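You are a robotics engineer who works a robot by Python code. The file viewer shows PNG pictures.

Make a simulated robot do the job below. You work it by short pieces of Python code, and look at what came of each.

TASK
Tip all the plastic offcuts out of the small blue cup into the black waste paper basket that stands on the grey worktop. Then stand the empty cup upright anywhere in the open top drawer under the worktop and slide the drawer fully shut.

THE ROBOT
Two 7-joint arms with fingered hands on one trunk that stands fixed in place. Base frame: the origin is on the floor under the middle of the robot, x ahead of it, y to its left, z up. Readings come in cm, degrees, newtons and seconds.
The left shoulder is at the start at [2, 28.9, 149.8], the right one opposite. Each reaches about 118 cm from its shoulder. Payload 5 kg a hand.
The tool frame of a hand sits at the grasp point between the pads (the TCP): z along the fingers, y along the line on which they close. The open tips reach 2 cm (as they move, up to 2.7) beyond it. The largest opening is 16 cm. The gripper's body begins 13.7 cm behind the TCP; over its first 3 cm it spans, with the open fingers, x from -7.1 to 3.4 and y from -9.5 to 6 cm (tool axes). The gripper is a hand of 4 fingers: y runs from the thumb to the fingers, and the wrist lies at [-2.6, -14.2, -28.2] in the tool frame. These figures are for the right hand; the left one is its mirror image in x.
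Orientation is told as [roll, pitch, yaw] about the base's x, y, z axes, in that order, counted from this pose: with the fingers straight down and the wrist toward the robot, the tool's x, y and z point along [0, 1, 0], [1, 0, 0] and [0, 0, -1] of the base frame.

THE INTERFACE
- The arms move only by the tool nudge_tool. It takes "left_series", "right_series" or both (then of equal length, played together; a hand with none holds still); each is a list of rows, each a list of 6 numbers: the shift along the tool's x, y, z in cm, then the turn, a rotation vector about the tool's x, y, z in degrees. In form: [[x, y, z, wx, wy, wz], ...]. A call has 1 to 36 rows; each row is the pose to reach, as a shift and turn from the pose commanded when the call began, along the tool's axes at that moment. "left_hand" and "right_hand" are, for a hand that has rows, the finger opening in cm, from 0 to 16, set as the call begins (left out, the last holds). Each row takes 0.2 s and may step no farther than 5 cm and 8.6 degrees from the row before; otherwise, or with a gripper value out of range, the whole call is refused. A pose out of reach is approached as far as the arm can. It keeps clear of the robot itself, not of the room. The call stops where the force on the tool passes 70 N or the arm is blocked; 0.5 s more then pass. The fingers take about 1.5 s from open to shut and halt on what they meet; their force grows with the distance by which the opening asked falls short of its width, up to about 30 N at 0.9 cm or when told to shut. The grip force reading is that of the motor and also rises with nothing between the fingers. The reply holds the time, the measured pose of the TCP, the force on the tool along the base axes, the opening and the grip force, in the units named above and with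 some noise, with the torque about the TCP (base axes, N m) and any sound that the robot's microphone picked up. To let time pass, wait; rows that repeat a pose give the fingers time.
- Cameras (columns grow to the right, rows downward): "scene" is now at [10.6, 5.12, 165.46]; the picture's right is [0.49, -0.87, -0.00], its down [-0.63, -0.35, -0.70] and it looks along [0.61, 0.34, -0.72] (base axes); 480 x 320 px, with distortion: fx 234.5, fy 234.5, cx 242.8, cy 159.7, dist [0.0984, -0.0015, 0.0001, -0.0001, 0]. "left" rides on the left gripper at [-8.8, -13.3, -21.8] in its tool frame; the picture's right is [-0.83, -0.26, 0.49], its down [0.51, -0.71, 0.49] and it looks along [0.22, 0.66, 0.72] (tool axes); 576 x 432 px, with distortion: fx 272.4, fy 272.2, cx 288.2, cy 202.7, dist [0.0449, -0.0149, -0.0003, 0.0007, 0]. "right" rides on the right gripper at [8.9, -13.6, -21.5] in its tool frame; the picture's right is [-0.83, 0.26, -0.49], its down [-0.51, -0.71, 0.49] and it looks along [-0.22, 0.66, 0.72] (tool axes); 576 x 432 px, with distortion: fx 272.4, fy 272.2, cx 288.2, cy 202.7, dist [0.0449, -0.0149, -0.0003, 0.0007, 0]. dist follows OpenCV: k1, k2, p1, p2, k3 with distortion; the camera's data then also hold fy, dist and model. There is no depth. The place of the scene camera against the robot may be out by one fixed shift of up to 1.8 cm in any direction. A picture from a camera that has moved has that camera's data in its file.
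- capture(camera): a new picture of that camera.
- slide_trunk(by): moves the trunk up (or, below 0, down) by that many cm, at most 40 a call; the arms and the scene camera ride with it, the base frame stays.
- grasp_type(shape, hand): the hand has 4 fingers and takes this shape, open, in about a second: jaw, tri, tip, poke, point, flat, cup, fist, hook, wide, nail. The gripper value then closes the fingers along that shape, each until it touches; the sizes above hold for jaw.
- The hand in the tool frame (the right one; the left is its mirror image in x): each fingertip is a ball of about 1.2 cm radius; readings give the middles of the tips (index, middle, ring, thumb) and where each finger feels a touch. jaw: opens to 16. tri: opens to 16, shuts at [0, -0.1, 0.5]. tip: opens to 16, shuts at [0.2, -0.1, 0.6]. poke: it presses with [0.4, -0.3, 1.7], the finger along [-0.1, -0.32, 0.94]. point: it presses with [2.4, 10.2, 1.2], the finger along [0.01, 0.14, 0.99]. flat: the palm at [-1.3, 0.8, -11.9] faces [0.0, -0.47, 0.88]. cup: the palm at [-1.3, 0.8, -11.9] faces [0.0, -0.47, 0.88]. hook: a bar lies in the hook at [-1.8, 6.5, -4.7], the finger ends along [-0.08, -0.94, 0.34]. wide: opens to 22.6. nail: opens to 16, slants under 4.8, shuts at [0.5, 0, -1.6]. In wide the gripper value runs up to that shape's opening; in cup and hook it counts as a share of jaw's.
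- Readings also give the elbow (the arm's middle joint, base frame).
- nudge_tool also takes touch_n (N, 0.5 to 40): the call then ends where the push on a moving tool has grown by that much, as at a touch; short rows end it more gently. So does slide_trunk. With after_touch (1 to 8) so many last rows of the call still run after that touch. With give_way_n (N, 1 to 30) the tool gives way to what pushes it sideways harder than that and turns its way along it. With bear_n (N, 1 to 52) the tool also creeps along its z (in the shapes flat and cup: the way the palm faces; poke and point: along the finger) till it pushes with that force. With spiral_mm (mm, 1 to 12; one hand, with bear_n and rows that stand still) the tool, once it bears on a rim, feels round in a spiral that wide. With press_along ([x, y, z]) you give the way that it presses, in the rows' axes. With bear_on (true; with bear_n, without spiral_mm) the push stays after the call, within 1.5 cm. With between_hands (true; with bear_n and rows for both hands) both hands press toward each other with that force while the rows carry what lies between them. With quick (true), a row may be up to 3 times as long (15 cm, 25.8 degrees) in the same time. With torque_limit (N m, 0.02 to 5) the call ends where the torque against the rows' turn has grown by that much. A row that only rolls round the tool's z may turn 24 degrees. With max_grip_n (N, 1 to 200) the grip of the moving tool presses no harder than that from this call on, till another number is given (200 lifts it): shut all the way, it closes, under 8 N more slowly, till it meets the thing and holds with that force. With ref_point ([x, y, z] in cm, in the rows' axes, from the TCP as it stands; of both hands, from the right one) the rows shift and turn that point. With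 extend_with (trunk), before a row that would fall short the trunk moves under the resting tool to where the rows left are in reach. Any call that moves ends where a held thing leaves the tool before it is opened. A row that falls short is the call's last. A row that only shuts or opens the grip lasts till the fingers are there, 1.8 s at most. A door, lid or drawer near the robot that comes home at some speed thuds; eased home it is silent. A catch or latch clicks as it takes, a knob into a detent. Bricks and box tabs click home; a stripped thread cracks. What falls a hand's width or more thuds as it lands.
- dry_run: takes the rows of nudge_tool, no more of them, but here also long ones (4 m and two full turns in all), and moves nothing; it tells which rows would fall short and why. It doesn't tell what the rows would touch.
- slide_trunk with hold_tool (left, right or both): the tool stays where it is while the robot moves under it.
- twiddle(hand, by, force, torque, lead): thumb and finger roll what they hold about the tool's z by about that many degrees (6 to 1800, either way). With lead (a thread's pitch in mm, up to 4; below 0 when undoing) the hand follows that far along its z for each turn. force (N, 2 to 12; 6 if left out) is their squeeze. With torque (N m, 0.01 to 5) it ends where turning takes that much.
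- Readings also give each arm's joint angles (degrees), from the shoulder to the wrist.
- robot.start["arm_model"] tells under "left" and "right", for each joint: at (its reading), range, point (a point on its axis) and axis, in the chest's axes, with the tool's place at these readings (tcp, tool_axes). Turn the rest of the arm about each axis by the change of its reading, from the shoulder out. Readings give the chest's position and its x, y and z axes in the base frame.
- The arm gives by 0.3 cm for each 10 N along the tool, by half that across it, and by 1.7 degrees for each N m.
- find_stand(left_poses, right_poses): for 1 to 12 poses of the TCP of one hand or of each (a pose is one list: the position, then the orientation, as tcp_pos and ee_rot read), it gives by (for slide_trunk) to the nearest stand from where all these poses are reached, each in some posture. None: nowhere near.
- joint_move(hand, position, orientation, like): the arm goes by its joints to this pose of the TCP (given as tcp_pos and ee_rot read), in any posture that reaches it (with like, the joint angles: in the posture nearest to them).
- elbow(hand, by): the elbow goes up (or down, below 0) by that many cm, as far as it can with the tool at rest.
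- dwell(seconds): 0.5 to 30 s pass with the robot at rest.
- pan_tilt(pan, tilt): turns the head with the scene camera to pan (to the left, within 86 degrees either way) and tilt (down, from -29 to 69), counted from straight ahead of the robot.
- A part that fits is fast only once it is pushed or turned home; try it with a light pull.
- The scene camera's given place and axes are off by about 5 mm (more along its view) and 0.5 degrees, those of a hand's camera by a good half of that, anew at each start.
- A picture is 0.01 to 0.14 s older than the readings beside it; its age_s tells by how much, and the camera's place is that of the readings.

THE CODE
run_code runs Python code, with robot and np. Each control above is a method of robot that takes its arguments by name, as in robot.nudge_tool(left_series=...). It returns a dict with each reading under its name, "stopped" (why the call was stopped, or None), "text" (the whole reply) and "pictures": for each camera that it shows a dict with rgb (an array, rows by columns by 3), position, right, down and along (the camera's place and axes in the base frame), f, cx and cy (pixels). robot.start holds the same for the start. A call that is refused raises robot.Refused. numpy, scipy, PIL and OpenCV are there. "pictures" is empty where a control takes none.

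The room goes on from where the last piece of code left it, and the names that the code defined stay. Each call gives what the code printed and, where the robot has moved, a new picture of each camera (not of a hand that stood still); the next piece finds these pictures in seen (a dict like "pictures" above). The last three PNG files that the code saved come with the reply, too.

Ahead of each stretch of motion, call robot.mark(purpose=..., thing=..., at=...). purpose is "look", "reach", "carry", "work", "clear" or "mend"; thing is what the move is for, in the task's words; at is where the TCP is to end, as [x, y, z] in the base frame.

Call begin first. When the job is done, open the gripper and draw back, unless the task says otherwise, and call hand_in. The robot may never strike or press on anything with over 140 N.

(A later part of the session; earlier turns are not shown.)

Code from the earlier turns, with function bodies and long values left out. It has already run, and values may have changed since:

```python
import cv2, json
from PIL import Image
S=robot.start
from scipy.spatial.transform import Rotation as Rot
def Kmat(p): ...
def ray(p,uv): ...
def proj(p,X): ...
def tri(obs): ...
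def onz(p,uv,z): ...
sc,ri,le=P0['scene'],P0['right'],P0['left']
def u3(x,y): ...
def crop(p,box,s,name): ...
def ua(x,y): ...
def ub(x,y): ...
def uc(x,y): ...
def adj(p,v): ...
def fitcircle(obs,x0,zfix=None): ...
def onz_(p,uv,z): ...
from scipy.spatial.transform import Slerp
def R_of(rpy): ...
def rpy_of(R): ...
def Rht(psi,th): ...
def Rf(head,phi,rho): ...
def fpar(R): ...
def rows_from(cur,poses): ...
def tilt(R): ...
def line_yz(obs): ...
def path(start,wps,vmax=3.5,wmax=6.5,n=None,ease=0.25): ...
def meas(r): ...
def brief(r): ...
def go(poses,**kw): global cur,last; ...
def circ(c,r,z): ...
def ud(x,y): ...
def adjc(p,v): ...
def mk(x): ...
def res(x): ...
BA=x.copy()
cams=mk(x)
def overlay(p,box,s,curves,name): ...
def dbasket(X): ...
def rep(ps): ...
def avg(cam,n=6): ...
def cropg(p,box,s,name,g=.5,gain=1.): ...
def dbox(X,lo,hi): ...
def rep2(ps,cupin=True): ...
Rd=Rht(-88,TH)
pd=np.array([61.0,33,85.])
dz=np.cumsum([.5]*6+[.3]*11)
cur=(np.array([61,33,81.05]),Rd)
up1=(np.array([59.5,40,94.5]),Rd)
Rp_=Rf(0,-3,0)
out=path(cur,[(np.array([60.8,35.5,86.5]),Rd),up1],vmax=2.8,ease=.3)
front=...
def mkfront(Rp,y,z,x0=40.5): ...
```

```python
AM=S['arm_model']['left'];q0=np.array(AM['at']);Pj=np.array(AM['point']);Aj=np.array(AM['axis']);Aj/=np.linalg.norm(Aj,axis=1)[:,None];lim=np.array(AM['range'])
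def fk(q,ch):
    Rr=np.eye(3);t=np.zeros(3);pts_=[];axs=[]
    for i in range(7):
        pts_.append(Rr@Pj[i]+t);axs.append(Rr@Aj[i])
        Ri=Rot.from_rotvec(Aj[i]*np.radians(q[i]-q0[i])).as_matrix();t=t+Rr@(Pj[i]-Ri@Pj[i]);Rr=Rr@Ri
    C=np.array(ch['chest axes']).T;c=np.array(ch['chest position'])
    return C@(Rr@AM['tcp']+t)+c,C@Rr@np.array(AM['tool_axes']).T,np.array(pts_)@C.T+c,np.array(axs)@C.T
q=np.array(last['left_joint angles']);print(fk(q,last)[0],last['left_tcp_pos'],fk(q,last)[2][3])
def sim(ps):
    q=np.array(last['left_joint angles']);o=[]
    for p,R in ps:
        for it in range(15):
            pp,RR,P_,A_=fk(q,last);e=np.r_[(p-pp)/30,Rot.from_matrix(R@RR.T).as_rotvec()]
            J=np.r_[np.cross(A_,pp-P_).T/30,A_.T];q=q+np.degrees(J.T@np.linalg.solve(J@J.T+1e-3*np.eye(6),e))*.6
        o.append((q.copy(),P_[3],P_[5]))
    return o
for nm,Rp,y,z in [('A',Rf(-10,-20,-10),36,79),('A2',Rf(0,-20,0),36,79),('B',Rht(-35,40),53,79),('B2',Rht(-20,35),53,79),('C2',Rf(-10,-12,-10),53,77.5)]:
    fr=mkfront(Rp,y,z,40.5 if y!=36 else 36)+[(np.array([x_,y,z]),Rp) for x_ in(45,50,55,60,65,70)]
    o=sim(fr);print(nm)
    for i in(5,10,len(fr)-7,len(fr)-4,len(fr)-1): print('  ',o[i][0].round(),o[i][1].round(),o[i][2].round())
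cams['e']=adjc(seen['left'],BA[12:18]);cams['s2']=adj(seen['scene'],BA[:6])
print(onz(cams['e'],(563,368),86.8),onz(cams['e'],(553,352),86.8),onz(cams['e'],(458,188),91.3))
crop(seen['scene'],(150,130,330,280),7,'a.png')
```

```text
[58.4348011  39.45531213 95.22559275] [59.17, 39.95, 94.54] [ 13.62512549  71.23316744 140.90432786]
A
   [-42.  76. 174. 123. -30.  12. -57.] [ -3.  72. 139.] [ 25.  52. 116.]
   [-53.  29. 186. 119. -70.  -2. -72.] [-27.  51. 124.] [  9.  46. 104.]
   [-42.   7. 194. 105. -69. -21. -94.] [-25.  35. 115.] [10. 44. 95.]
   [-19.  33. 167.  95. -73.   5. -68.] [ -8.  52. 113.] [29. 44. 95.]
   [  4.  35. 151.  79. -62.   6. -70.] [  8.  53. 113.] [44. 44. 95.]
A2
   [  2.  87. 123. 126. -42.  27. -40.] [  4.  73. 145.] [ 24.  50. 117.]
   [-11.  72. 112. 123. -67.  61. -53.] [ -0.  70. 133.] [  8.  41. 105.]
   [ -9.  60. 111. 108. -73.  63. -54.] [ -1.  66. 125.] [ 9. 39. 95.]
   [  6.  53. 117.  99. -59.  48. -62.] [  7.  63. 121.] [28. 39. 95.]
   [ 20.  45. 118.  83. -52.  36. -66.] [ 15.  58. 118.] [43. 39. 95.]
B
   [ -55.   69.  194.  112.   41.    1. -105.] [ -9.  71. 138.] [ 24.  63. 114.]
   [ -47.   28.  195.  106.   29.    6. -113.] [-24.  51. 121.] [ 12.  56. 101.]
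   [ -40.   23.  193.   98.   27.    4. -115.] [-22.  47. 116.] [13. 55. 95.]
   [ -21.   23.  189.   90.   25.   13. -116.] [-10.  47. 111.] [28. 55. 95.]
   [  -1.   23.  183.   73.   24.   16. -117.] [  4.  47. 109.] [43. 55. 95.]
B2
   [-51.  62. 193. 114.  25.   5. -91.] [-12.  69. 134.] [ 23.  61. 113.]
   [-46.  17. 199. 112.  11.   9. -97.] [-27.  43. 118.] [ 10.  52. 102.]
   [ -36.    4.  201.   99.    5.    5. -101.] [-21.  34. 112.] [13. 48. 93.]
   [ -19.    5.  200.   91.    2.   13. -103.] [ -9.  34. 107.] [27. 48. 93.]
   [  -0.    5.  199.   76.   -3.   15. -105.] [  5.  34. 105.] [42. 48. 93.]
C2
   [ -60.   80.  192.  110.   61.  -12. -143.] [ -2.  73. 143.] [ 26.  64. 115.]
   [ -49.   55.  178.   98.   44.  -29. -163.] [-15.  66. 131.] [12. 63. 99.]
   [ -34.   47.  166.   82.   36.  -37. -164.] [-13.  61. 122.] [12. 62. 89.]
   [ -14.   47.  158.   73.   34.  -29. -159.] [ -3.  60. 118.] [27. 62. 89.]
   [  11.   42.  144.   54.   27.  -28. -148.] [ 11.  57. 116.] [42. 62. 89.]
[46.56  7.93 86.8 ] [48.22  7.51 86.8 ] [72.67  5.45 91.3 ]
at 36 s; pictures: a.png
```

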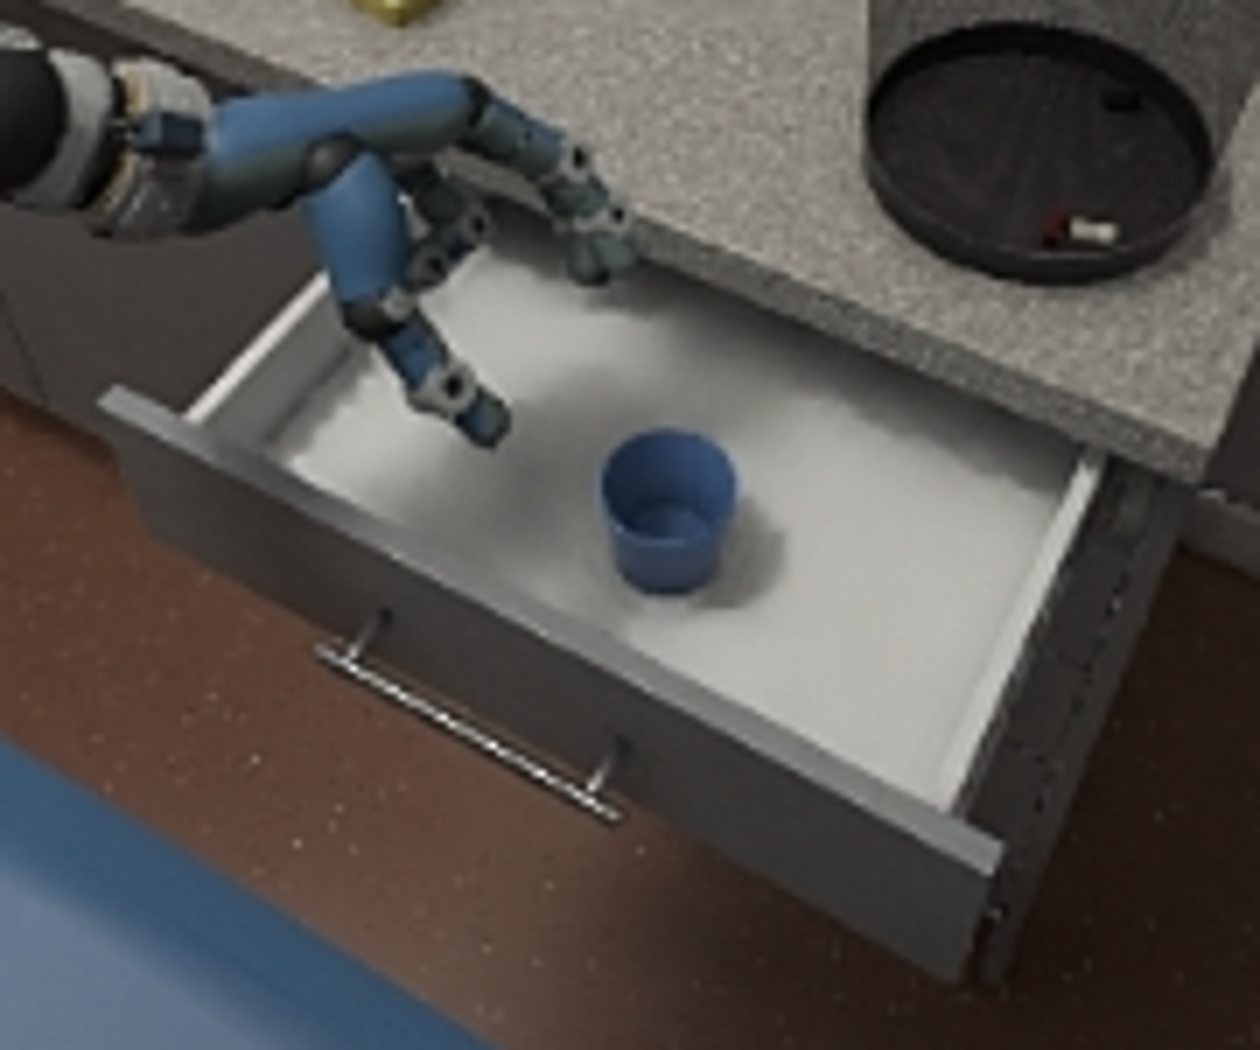

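```python
Rp=Rf(0,-20,0);pp=np.array([36.3,35.7,75.6])
sl=Slerp([0,1],Rot.from_matrix([cur[1],Rp]));Q=lambda t:sl(t).as_matrix()
fr=path(cur,[(np.array([49,38.5,96.5]),Q(.4)),(np.array([38.5,36.5,93]),Q(.8)),(np.array([35.6,35.7,84]),Rp),(pp,Rp)],vmax=3.6,wmax=7,ease=.22)
o=sim(fr);print(len(fr))
for i in range(0,len(fr),3): print(o[i][0].round(),o[i][1].round(),o[i][2].round())
rep2(fr[::2],False)
t=robot.dry_run(left_series=rows_from(cur,fr+[(np.array([x_,35.7,75.6]),Rp) for x_ in(40,45,50,55,60,65,69)]))['text'];print(t)
if 'every row is in reach' in t:
    robot.mark(purpose='reach',thing='top drawer handle',at=pp.tolist())
    r=go(fr,left_hand=0,max_grip_n=20)
```

```text
15
[ 54.  74.  84.  95.  -6. -10. -52.] [ 14.  71. 141.] [ 44.  60. 114.]
[ 11.  82. 125. 116. -22.  12. -53.] [  5.  73. 142.] [ 33.  54. 117.]
[ -8.  83. 124. 130. -49.  44. -49.] [  3.  73. 142.] [ 18.  46. 114.]
[-14.  68. 118. 123. -67.  61. -58.] [ -1.  69. 131.] [ 10.  40. 104.]
[-13.  58. 116. 106. -75.  60. -54.] [ -3.  65. 124.] [ 9. 38. 94.]
[59.  39.9 94.7] tilt 1 basket 15.3 {'top': 5.8, 'front': 4.9, 'sideL': 12.9, 'sideR': 26.1}
[55.  39.4 95.9] tilt 9 basket 18.4 {'top': 9.8, 'front': 4.8, 'sideL': 15.0, 'sideR': 25.5}
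[48.2 38.4 96.5] tilt 22 basket 24.0 {'top': 16.7, 'front': 7.0, 'sideL': 18.0, 'sideR': 25.0}
[41.6 37.2 94.9] tilt 33 basket 30.0 {'top': 23.3, 'front': 8.1, 'sideL': 20.6, 'sideR': 25.0}
[37.  36.1 90.5] tilt 44 basket 34.5 {'top': 27.8, 'front': 5.3, 'sideL': 21.5, 'sideR': 22.6}
[35.6 35.7 83.7] tilt 51 basket 36.5 {'top': 29.4, 'front': 3.5, 'sideL': 20.1, 'sideR': 21.1}
[35.9 35.7 77.7] tilt 51 basket 37.5 {'top': 29.9, 'front': 3.2, 'sideL': 18.0, 'sideR': 21.0}
[36.3 35.7 75.6] tilt 51 basket 37.8 {'top': 30.1, 'front': 2.8, 'sideL': 17.6, 'sideR': 20.9}
every row is in reach
left fingertips at the last pose, as now bent (base frame): [[74.5, 34.0, 78.6], [74.6, 37.1, 78.7], [63.3, 40.2, 82.5], [63.5, 35.7, 71.7]]
time: 41.0
left_tcp_pos: [36.14, 35.74, 75.79]
left_ee_rot: [-0.2, -31.9, -0.1]
left_wrist_force: [-0.4, 0.0, 0.4]
left_torque: [0.01, -0.01, 0.01]
left_finger_gap: 0.0
left_finger_force: 19.7
left_shape: tri
left_fingertips: [[-1.58, 0.59, 0.64], [1.59, 0.6, 0.5], [4.54, -0.88, -10.13], [0.08, -0.82, 0.28]]
left_joint angles: [-4.4, 57.4, 104.3, 103.4, -73.7, 65.1, -50.9]
left_elbow: [0.81, 64.91, 123.06]
left joints allow a turn about the tool's z of: [360.0, -270.0]
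trunk travel left (down, up): [-50.1, 18.9]
chest position: [0.75, 0.44, 149.95]
chest axes: [[1.0, 0.0, -0.0051], [0.0, 1.0, -0.0028], [0.0051, 0.0028, 1.0]]
head pan, tilt: [29.0, 45.5]
at 41 s; pictures: scene, left
```

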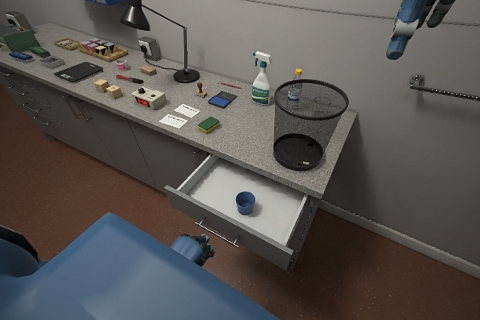

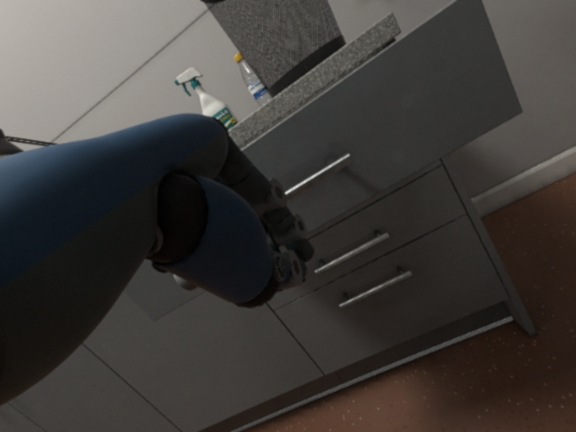

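```python
L5=adjc(avg('left',3),BA[12:18]);S5=adj(seen['scene'],BA[:6])
def onx(p,uv,x):
    o,d=ray(p,uv);return (o+d*(x-o[0])/d[0]).round(2)
def ony(p,uv,y):
    o,d=ray(p,uv);return (o+d*(y-o[1])/d[1]).round(2)
cropg(L5,(230,100,530,340),5,'a.png',.7,1.6);crop(S5,(160,205,260,275),10,'b.png')
print('handle R',tri([(L5,(349.5,154.5)),(cams['s'],ua(529,1118))]))
print('panel bottom R',tri([(L5,(522,112)),(cams['s'],ua(820,1262))]))
print('lower handles',ony(L5,(388,234),26.0),ony(L5,(411,272),26.0),'lower front corner',ony(L5,(442,166),7.8),ony(L5,(467,214),7.8))
```

```text
handle R (array([42.78, 25.65, 79.81]), [[-1.8, 0.5], [0.4, 0.4]])
panel bottom R (array([46.77,  7.32, 72.6 ]), [[-0.2, 0.1], [0.0, 0.1]])
lower handles [51.84 26.   63.62] [51.81 26.   55.67] lower front corner [75.51  7.8  58.32] [74.84  7.8  44.91]
at 41 s; pictures: a.png, b.png
```

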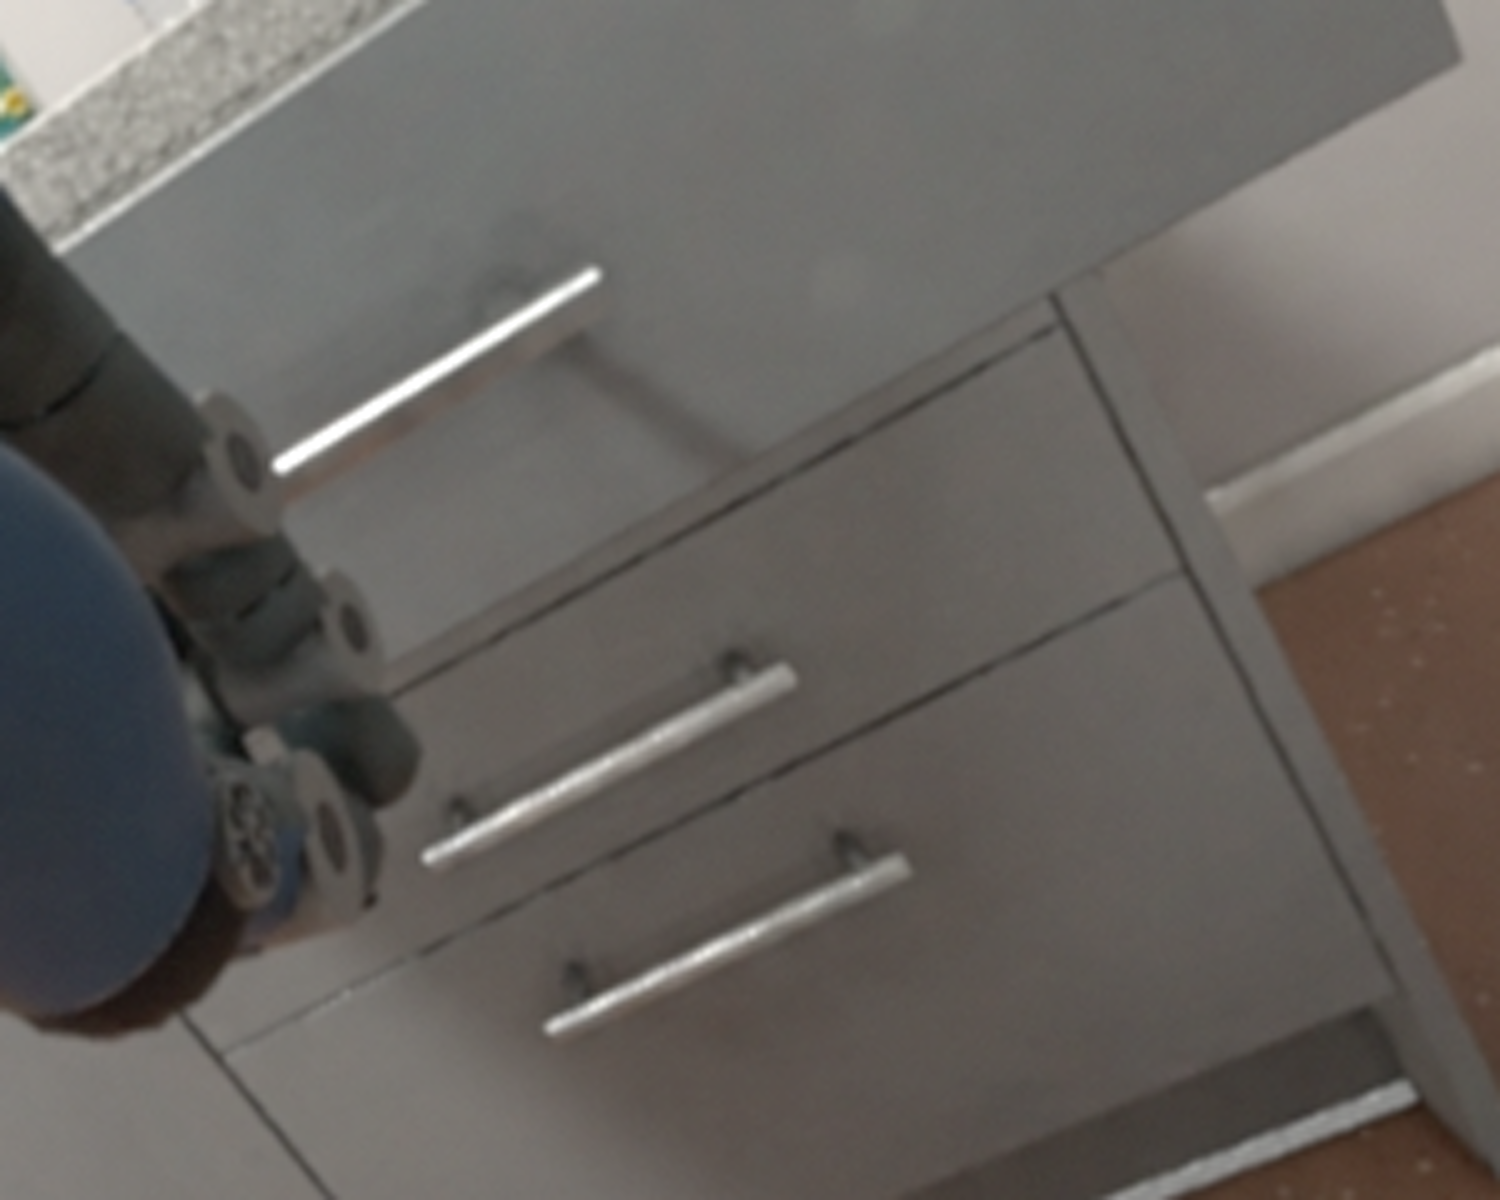

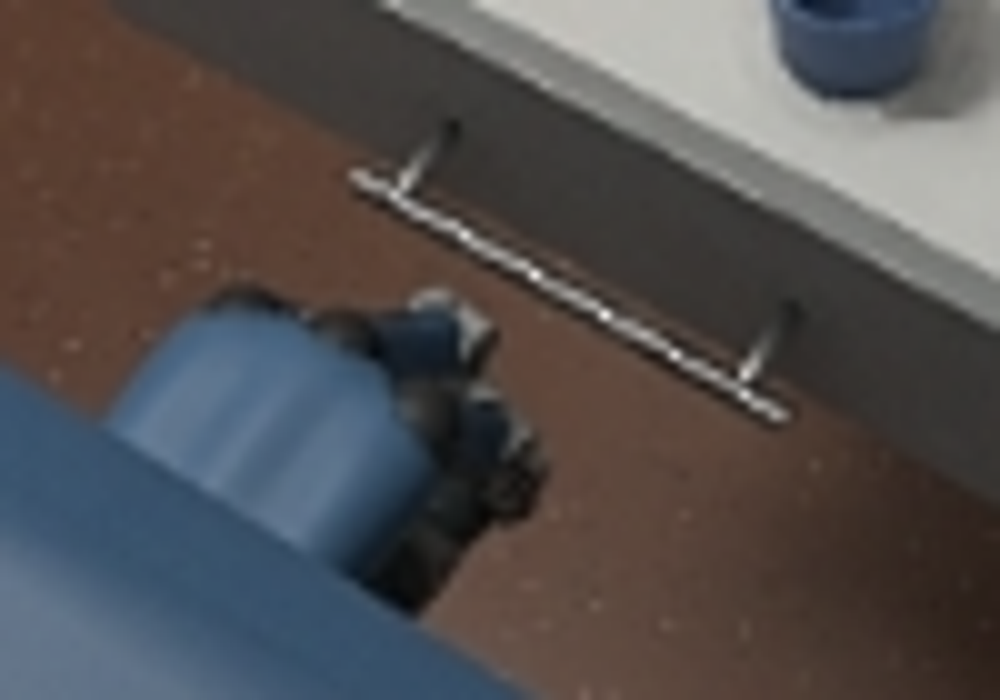

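```python
def ue(x,y): return (230+(x+.5)/5-.5,100+(y+.5)/5-.5)
for n,q_ in [('PIP',ue(243,455)),('DIP',ue(350,625))]: print(n,ony(L5,q_,33.0))
print('bar',onx(L5,ue(440,395),42.7),onx(L5,ue(605,295),42.7))
print(onx(L5,ue(792,675),71),onx(L5,ue(425,858),71))
print('PIP2',tri([(L5,ue(243,455)),(S5,(160+51.5,205+44))]))
```

```text
PIP [37.83 33.   81.61]
DIP [37.07 33.   77.84]
bar [42.7  29.69 79.34] [42.7  25.58 79.32]
[71.  25.5 51.9] [71.   44.98 52.3 ]
PIP2 (array([36.42, 32.87, 81.96]), [[-2.2, 0.8], [0.5, 0.2]])
at 41 s; pictures: none, as the robot has not moved
```

```python
robot.mark(purpose='work',thing='top drawer',at=[68,35.7,75.6])
steps=[.5,.8,.8,.7,.6,.7,.9,1.2]+[1.5]*12+[1.2,1.0,.7,.5]
xs=36.3+np.cumsum(steps);print(xs[-1])
r=go([(np.array([x_,35.7,75.6]),Rp) for x_ in xs])
```

```text
63.89999999999999
time: 46.2
left_tcp_pos: [63.49, 35.74, 75.67]
left_ee_rot: [-0.1, -32.2, 0.0]
left_wrist_force: [-2.0, -0.1, -1.0]
left_torque: [-0.01, -0.1, 0.05]
left_finger_gap: 0.0
left_finger_force: 20.0
left_shape: tri
left_fingertips: [[-1.58, 0.59, 0.64], [1.59, 0.47, 0.53], [4.45, -0.69, -10.26], [0.07, -0.88, 0.23]]
left_touch: [-, [1.5, 4.9, -1.49], -, -]
left_joint angles: [16.3, 47.2, 111.7, 86.4, -58.0, 43.2, -58.6]
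left_elbow: [12.39, 59.56, 118.9]
left joints allow a turn about the tool's z of: [210.0, -320.0]
trunk travel left (down, up): [-50.1, 18.9]
chest position: [0.91, 0.47, 149.94]
chest axes: [[1.0, 0.0, -0.0064], [-0.0001, 1.0, -0.0026], [0.0064, 0.0026, 1.0]]
head pan, tilt: [29.0, 45.5]
at 46 s; pictures: scene, left
```

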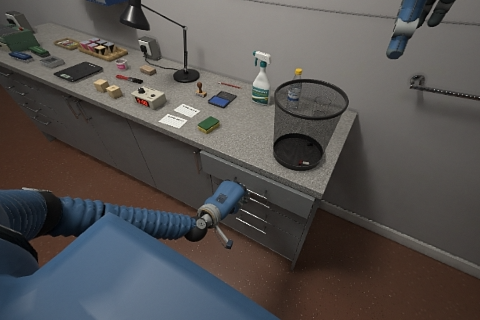

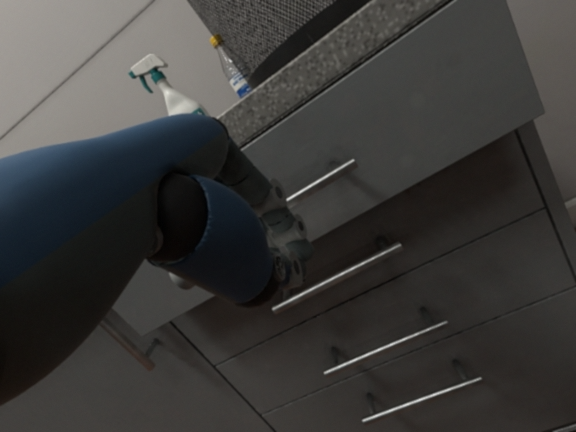

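```python
robot.mark(purpose='work',thing='top drawer',at=[67.5,35.7,75.6])
xs=63.9+np.cumsum([.5]*4+[.3]*14)
r=go([(np.array([x_,35.7,75.6]),Rp) for x_ in xs],touch_n=12)
```

```text
time: 50.6
left_tcp_pos: [69.06, 35.82, 75.66]
left_ee_rot: [0.1, -32.8, 0.0]
left_wrist_force: [-3.0, -0.7, 0.0]
left_torque: [-0.01, -0.11, 0.04]
left_finger_gap: 0.0
left_finger_force: 19.5
left_shape: tri
left_fingertips: [[-1.58, 0.59, 0.64], [1.57, 0.45, 0.39], [4.45, -0.69, -10.26], [-0.17, -0.92, 0.24]]
left_touch: [-, [1.41, 4.83, -1.59], -, -]
left_joint angles: [21.0, 43.7, 111.5, 79.6, -57.7, 39.7, -57.8]
left_elbow: [15.95, 57.64, 118.19]
left joints allow a turn about the tool's z of: [220.0, -320.0]
trunk travel left (down, up): [-50.1, 18.9]
chest position: [1.09, 0.27, 149.88]
chest axes: [[1.0, -0.0004, -0.0069], [0.0004, 1.0, -0.0025], [0.0069, 0.0025, 1.0]]
head pan, tilt: [29.0, 45.5]
heard: click
stopped in row 18 (left hand): the force on the tool changed by as much as was asked; the commanded pose now lies on the row's line, as far along as the tool got
at 51 s; pictures: scene, left
```

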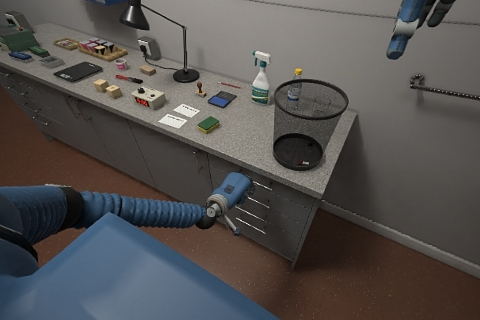

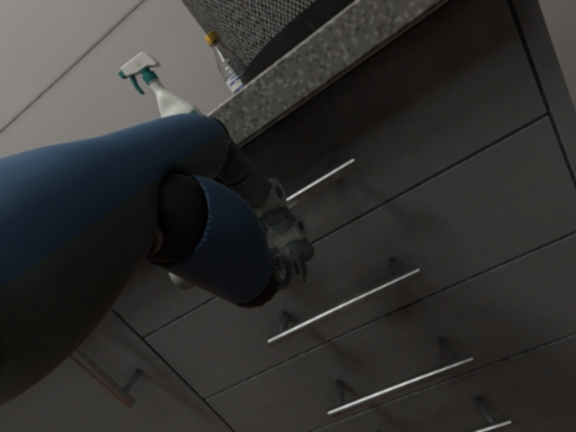

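```python
L6=adjc(avg('left',3),BA[12:18]);cropg(L6,(420,0,576,260),5,'a.png',.7,2.5);cropg(L6,(60,260,300,432),5,'c.png',.7,2.5)
cropg(avg('scene',3),(180,140,330,275),7,'b.png',.8,1.5)
for x_ in (72,72.5,73,73.5): print(x_,onx(L6,(354,160),x_),onx(L6,(419,270),x_),onx(L6,(269,341),x_),onx(L6,(472,359),x_),onx(L6,(329,413),x_))
```

```text
72 [72.   25.41 80.09] [72.   25.44 66.12] [72.   44.79 66.22] [72.   25.51 52.13] [72.   44.75 52.21]
72.5 [72.5  25.38 79.96] [72.5  25.42 65.72] [72.5  45.14 65.82] [72.5  25.48 51.46] [72.5  45.1  51.54]
73 [73.   25.35 79.83] [73.   25.39 65.32] [73.   45.49 65.43] [73.   25.45 50.79] [73.   45.44 50.87]
73.5 [73.5  25.33 79.7 ] [73.5  25.36 64.92] [73.5  45.83 65.03] [73.5  25.43 50.12] [73.5  45.79 50.21]
at 51 s; pictures: a.png, c.png, b.png
```

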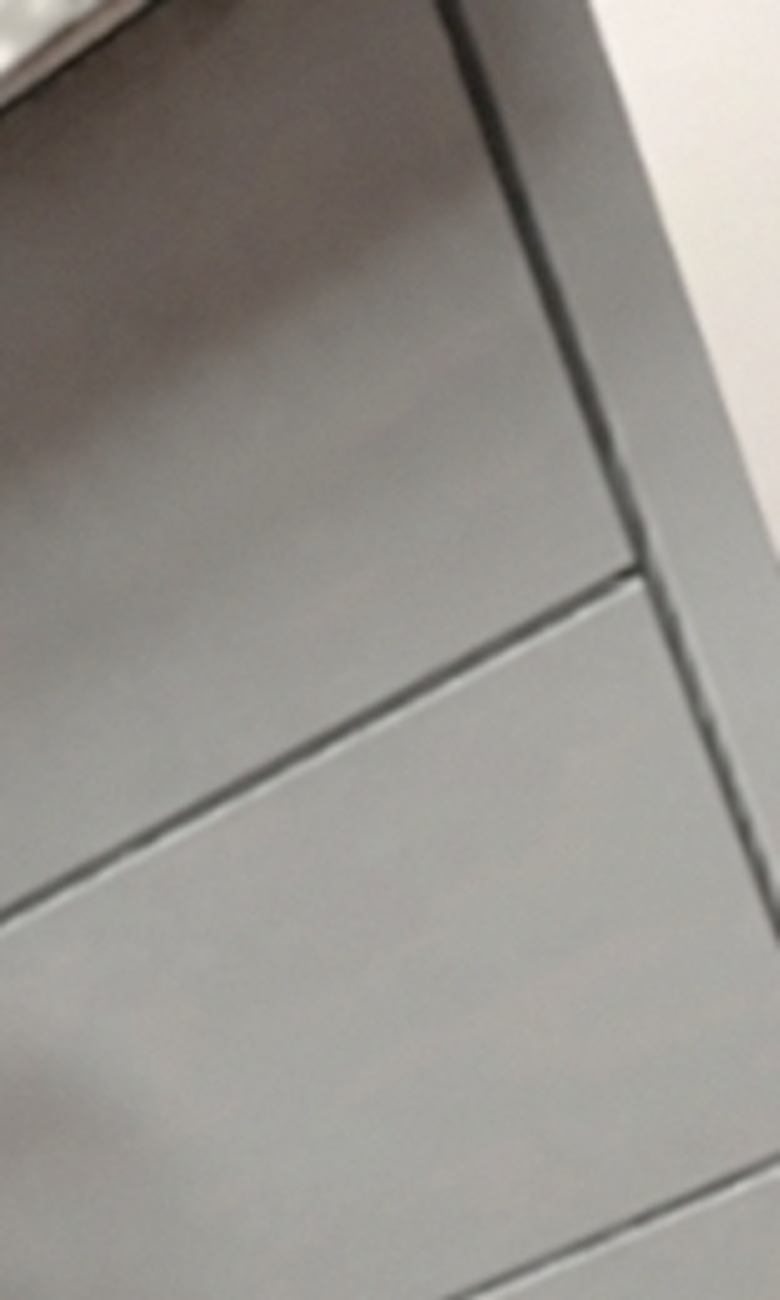

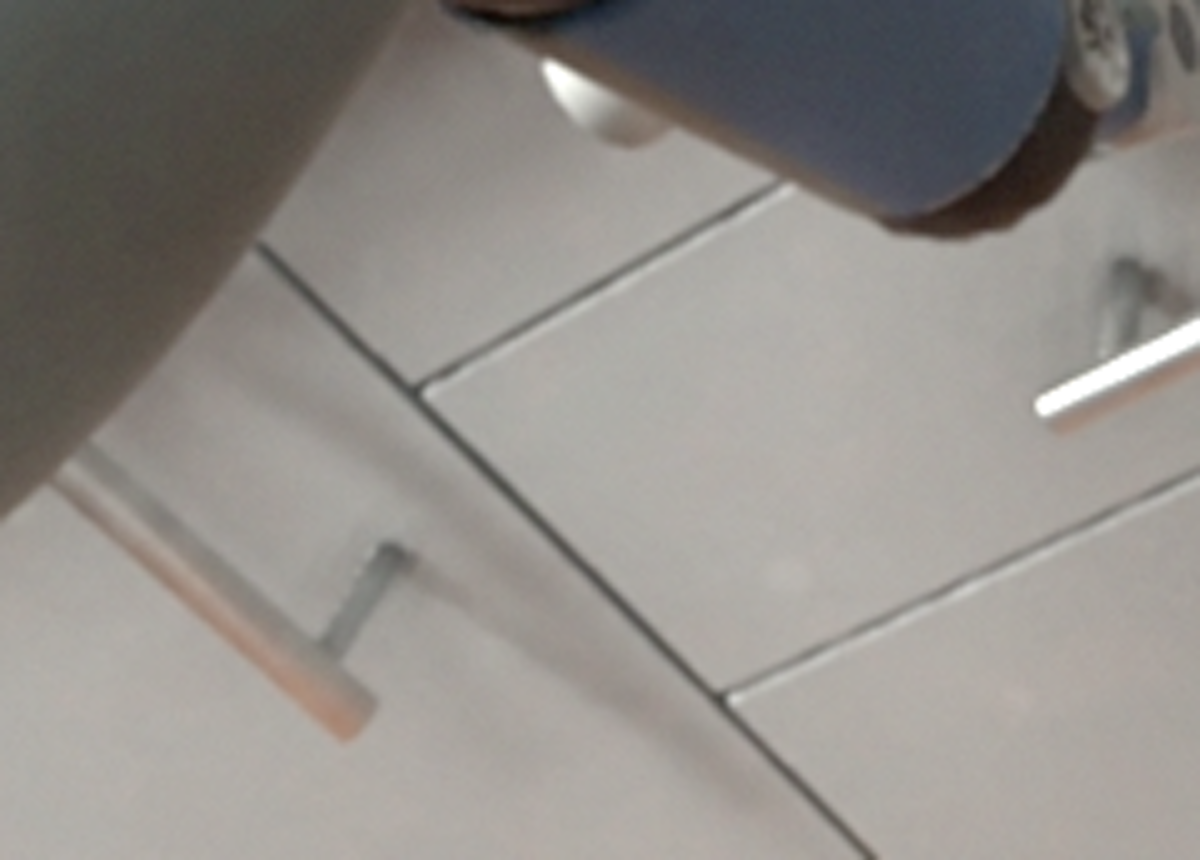

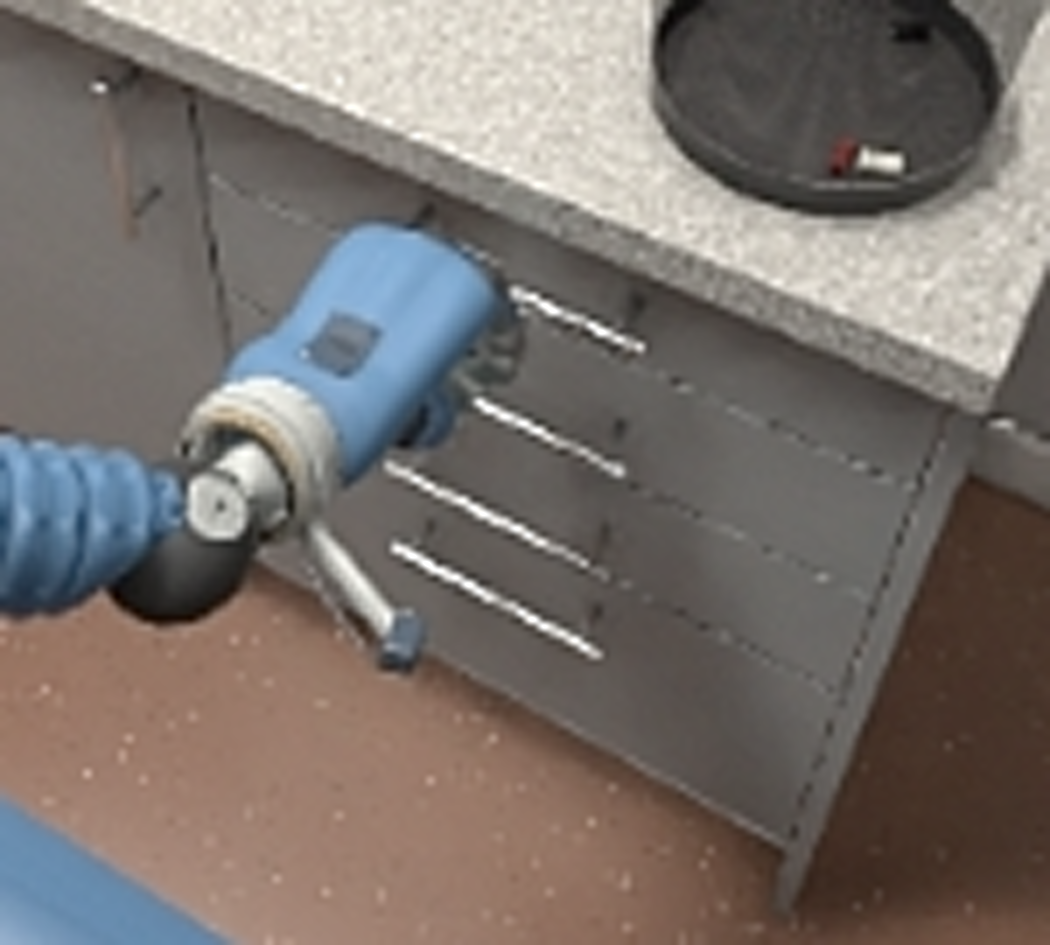

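```python
cur=(np.array([69.3,35.7,75.6]),Rp)
end=np.array([50,42,88.])
robot.mark(purpose='clear',thing='top drawer',at=end.tolist())
r=go([(np.array([x_,35.7+.12*(69.3-x_),75.6+.15*(69.3-x_)]),Rp) for x_ in (68.3,66.3,63.5,60.5)])
r=go(path(cur,[(end,Rp)],vmax=2.8,ease=.3),left_hand=12,max_grip_n=200)
r2=robot.capture(camera='right');crop(r2['pictures']['right'],(0,0,300,432),3,'b.png')
Sn=seen['scene'] if False else robot.capture(camera='scene')['pictures']['scene']
Image.fromarray(np.vstack([cv2.resize(q_['rgb'][0:280,0:380],None,fx=2.5,fy=2.5,interpolation=cv2.INTER_CUBIC) for q_ in(sc,Sn)])).save('a.png')
```

```text
time: 52.0
left_tcp_pos: [60.43, 36.61, 76.99]
left_ee_rot: [0.0, -32.5, -0.1]
left_wrist_force: [-0.4, -0.6, -0.5]
left_torque: [-0.01, -0.02, -0.02]
left_finger_gap: 0.0
left_finger_force: 19.9
left_shape: tri
left_fingertips: [[-1.58, 0.59, 0.64], [1.58, 0.52, 0.51], [4.45, -0.69, -10.26], [-0.12, -0.87, 0.28]]
left_joint angles: [14.5, 50.9, 110.3, 91.5, -58.7, 46.5, -57.7]
left_elbow: [10.87, 61.51, 120.34]
left joints allow a turn about the tool's z of: [210.0, -310.0]
trunk travel left (down, up): [-50.1, 18.9]
chest position: [0.94, 0.42, 149.73]
chest axes: [[1.0, -0.0003, -0.0062], [0.0002, 1.0, -0.0027], [0.0062, 0.0027, 1.0]]
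head pan, tilt: [29.0, 45.5]
time: 54.2
left_tcp_pos: [50.01, 42.1, 88.15]
left_ee_rot: [-0.1, -32.4, 0.0]
left_wrist_force: [-0.2, -0.2, -0.6]
left_torque: [0.03, 0.06, 0.0]
left_finger_gap: 11.89
left_finger_force: 0.1
left_shape: tri
left_fingertips: [[-1.46, 7.26, 0.58], [1.53, 7.24, 0.64], [4.49, -1.11, -8.73], [-0.03, -7.39, 0.38]]
left_joint angles: [7.5, 70.8, 109.5, 115.2, -57.3, 54.8, -56.8]
left_elbow: [5.76, 70.13, 132.47]
left joints allow a turn about the tool's z of: [60.0, -290.0]
trunk travel left (down, up): [-50.1, 18.9]
chest position: [0.88, 0.52, 149.96]
chest axes: [[1.0, 0.0, -0.0058], [0.0, 1.0, -0.0032], [0.0058, 0.0032, 1.0]]
head pan, tilt: [29.0, 45.5]
at 54 s; pictures: scene, left, b.png, a.png
```

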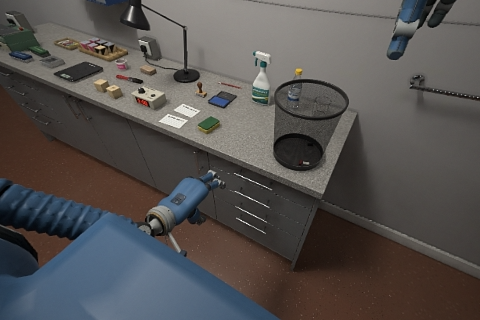

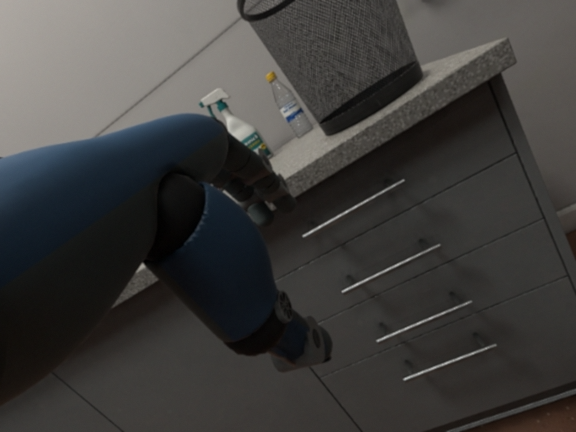

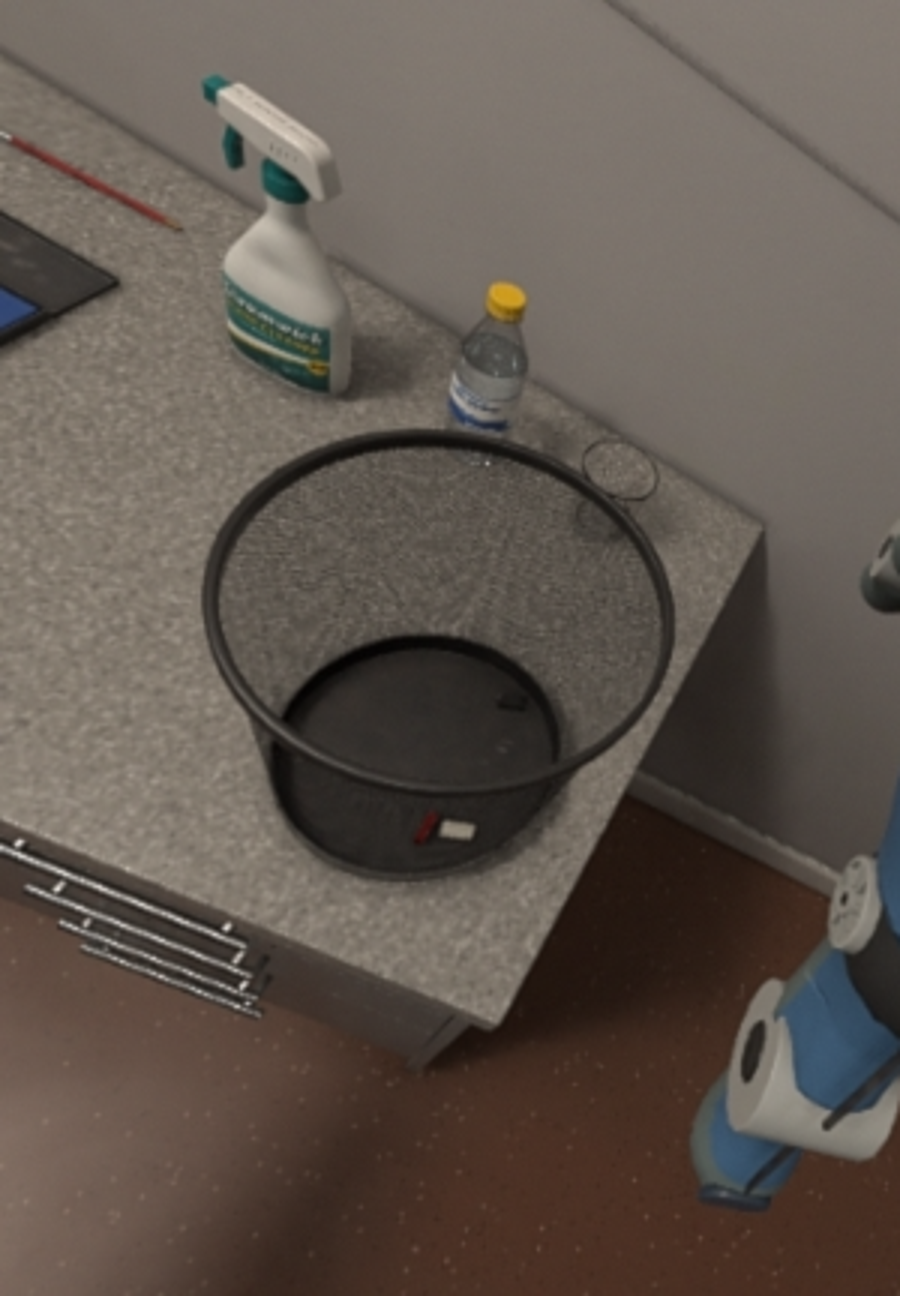

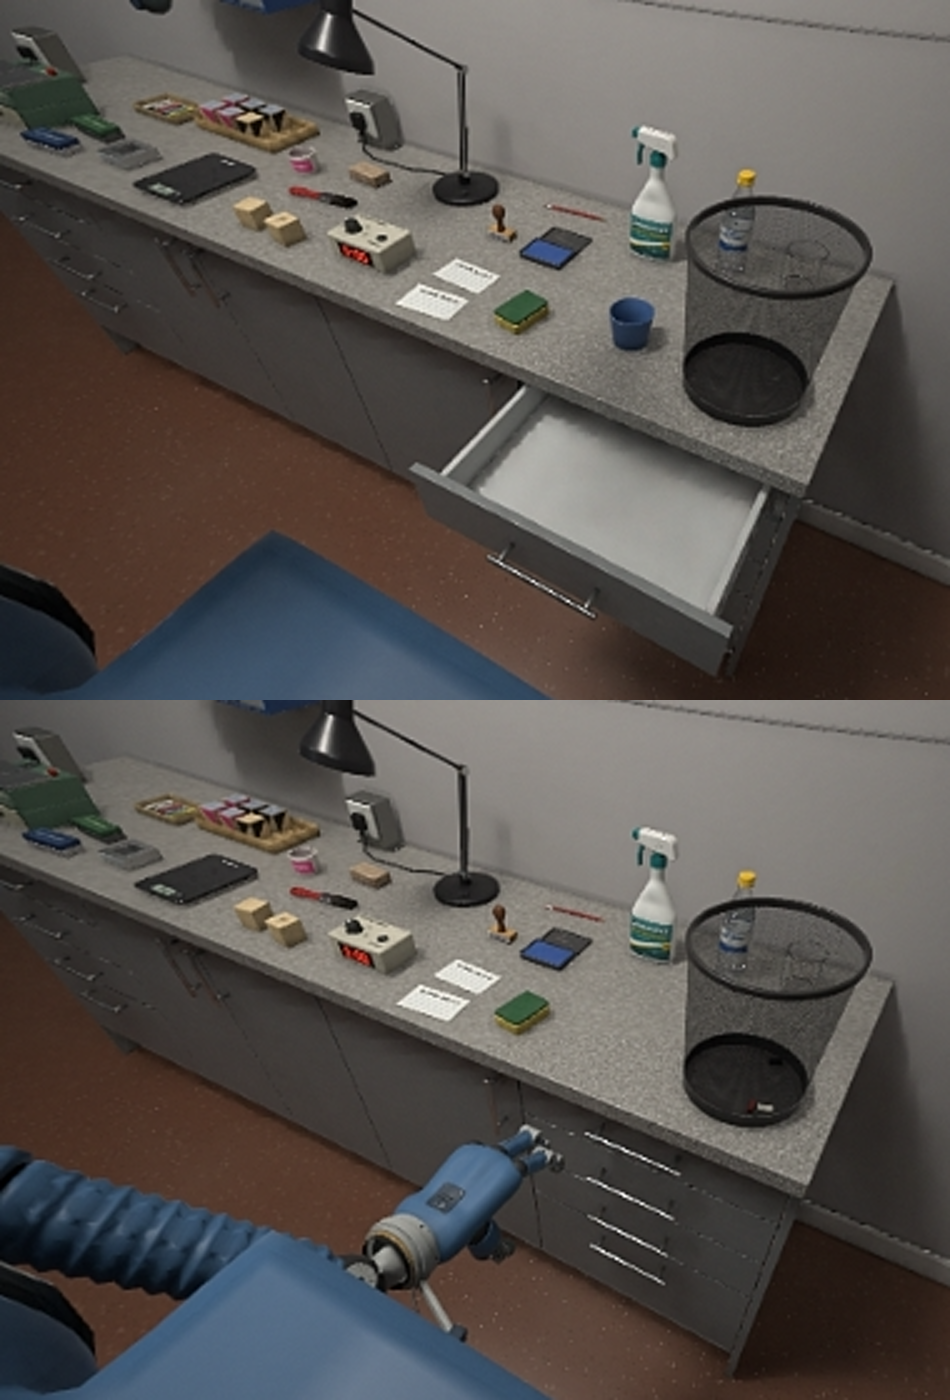

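Request:
hand_in()

```text
Handed in.
```

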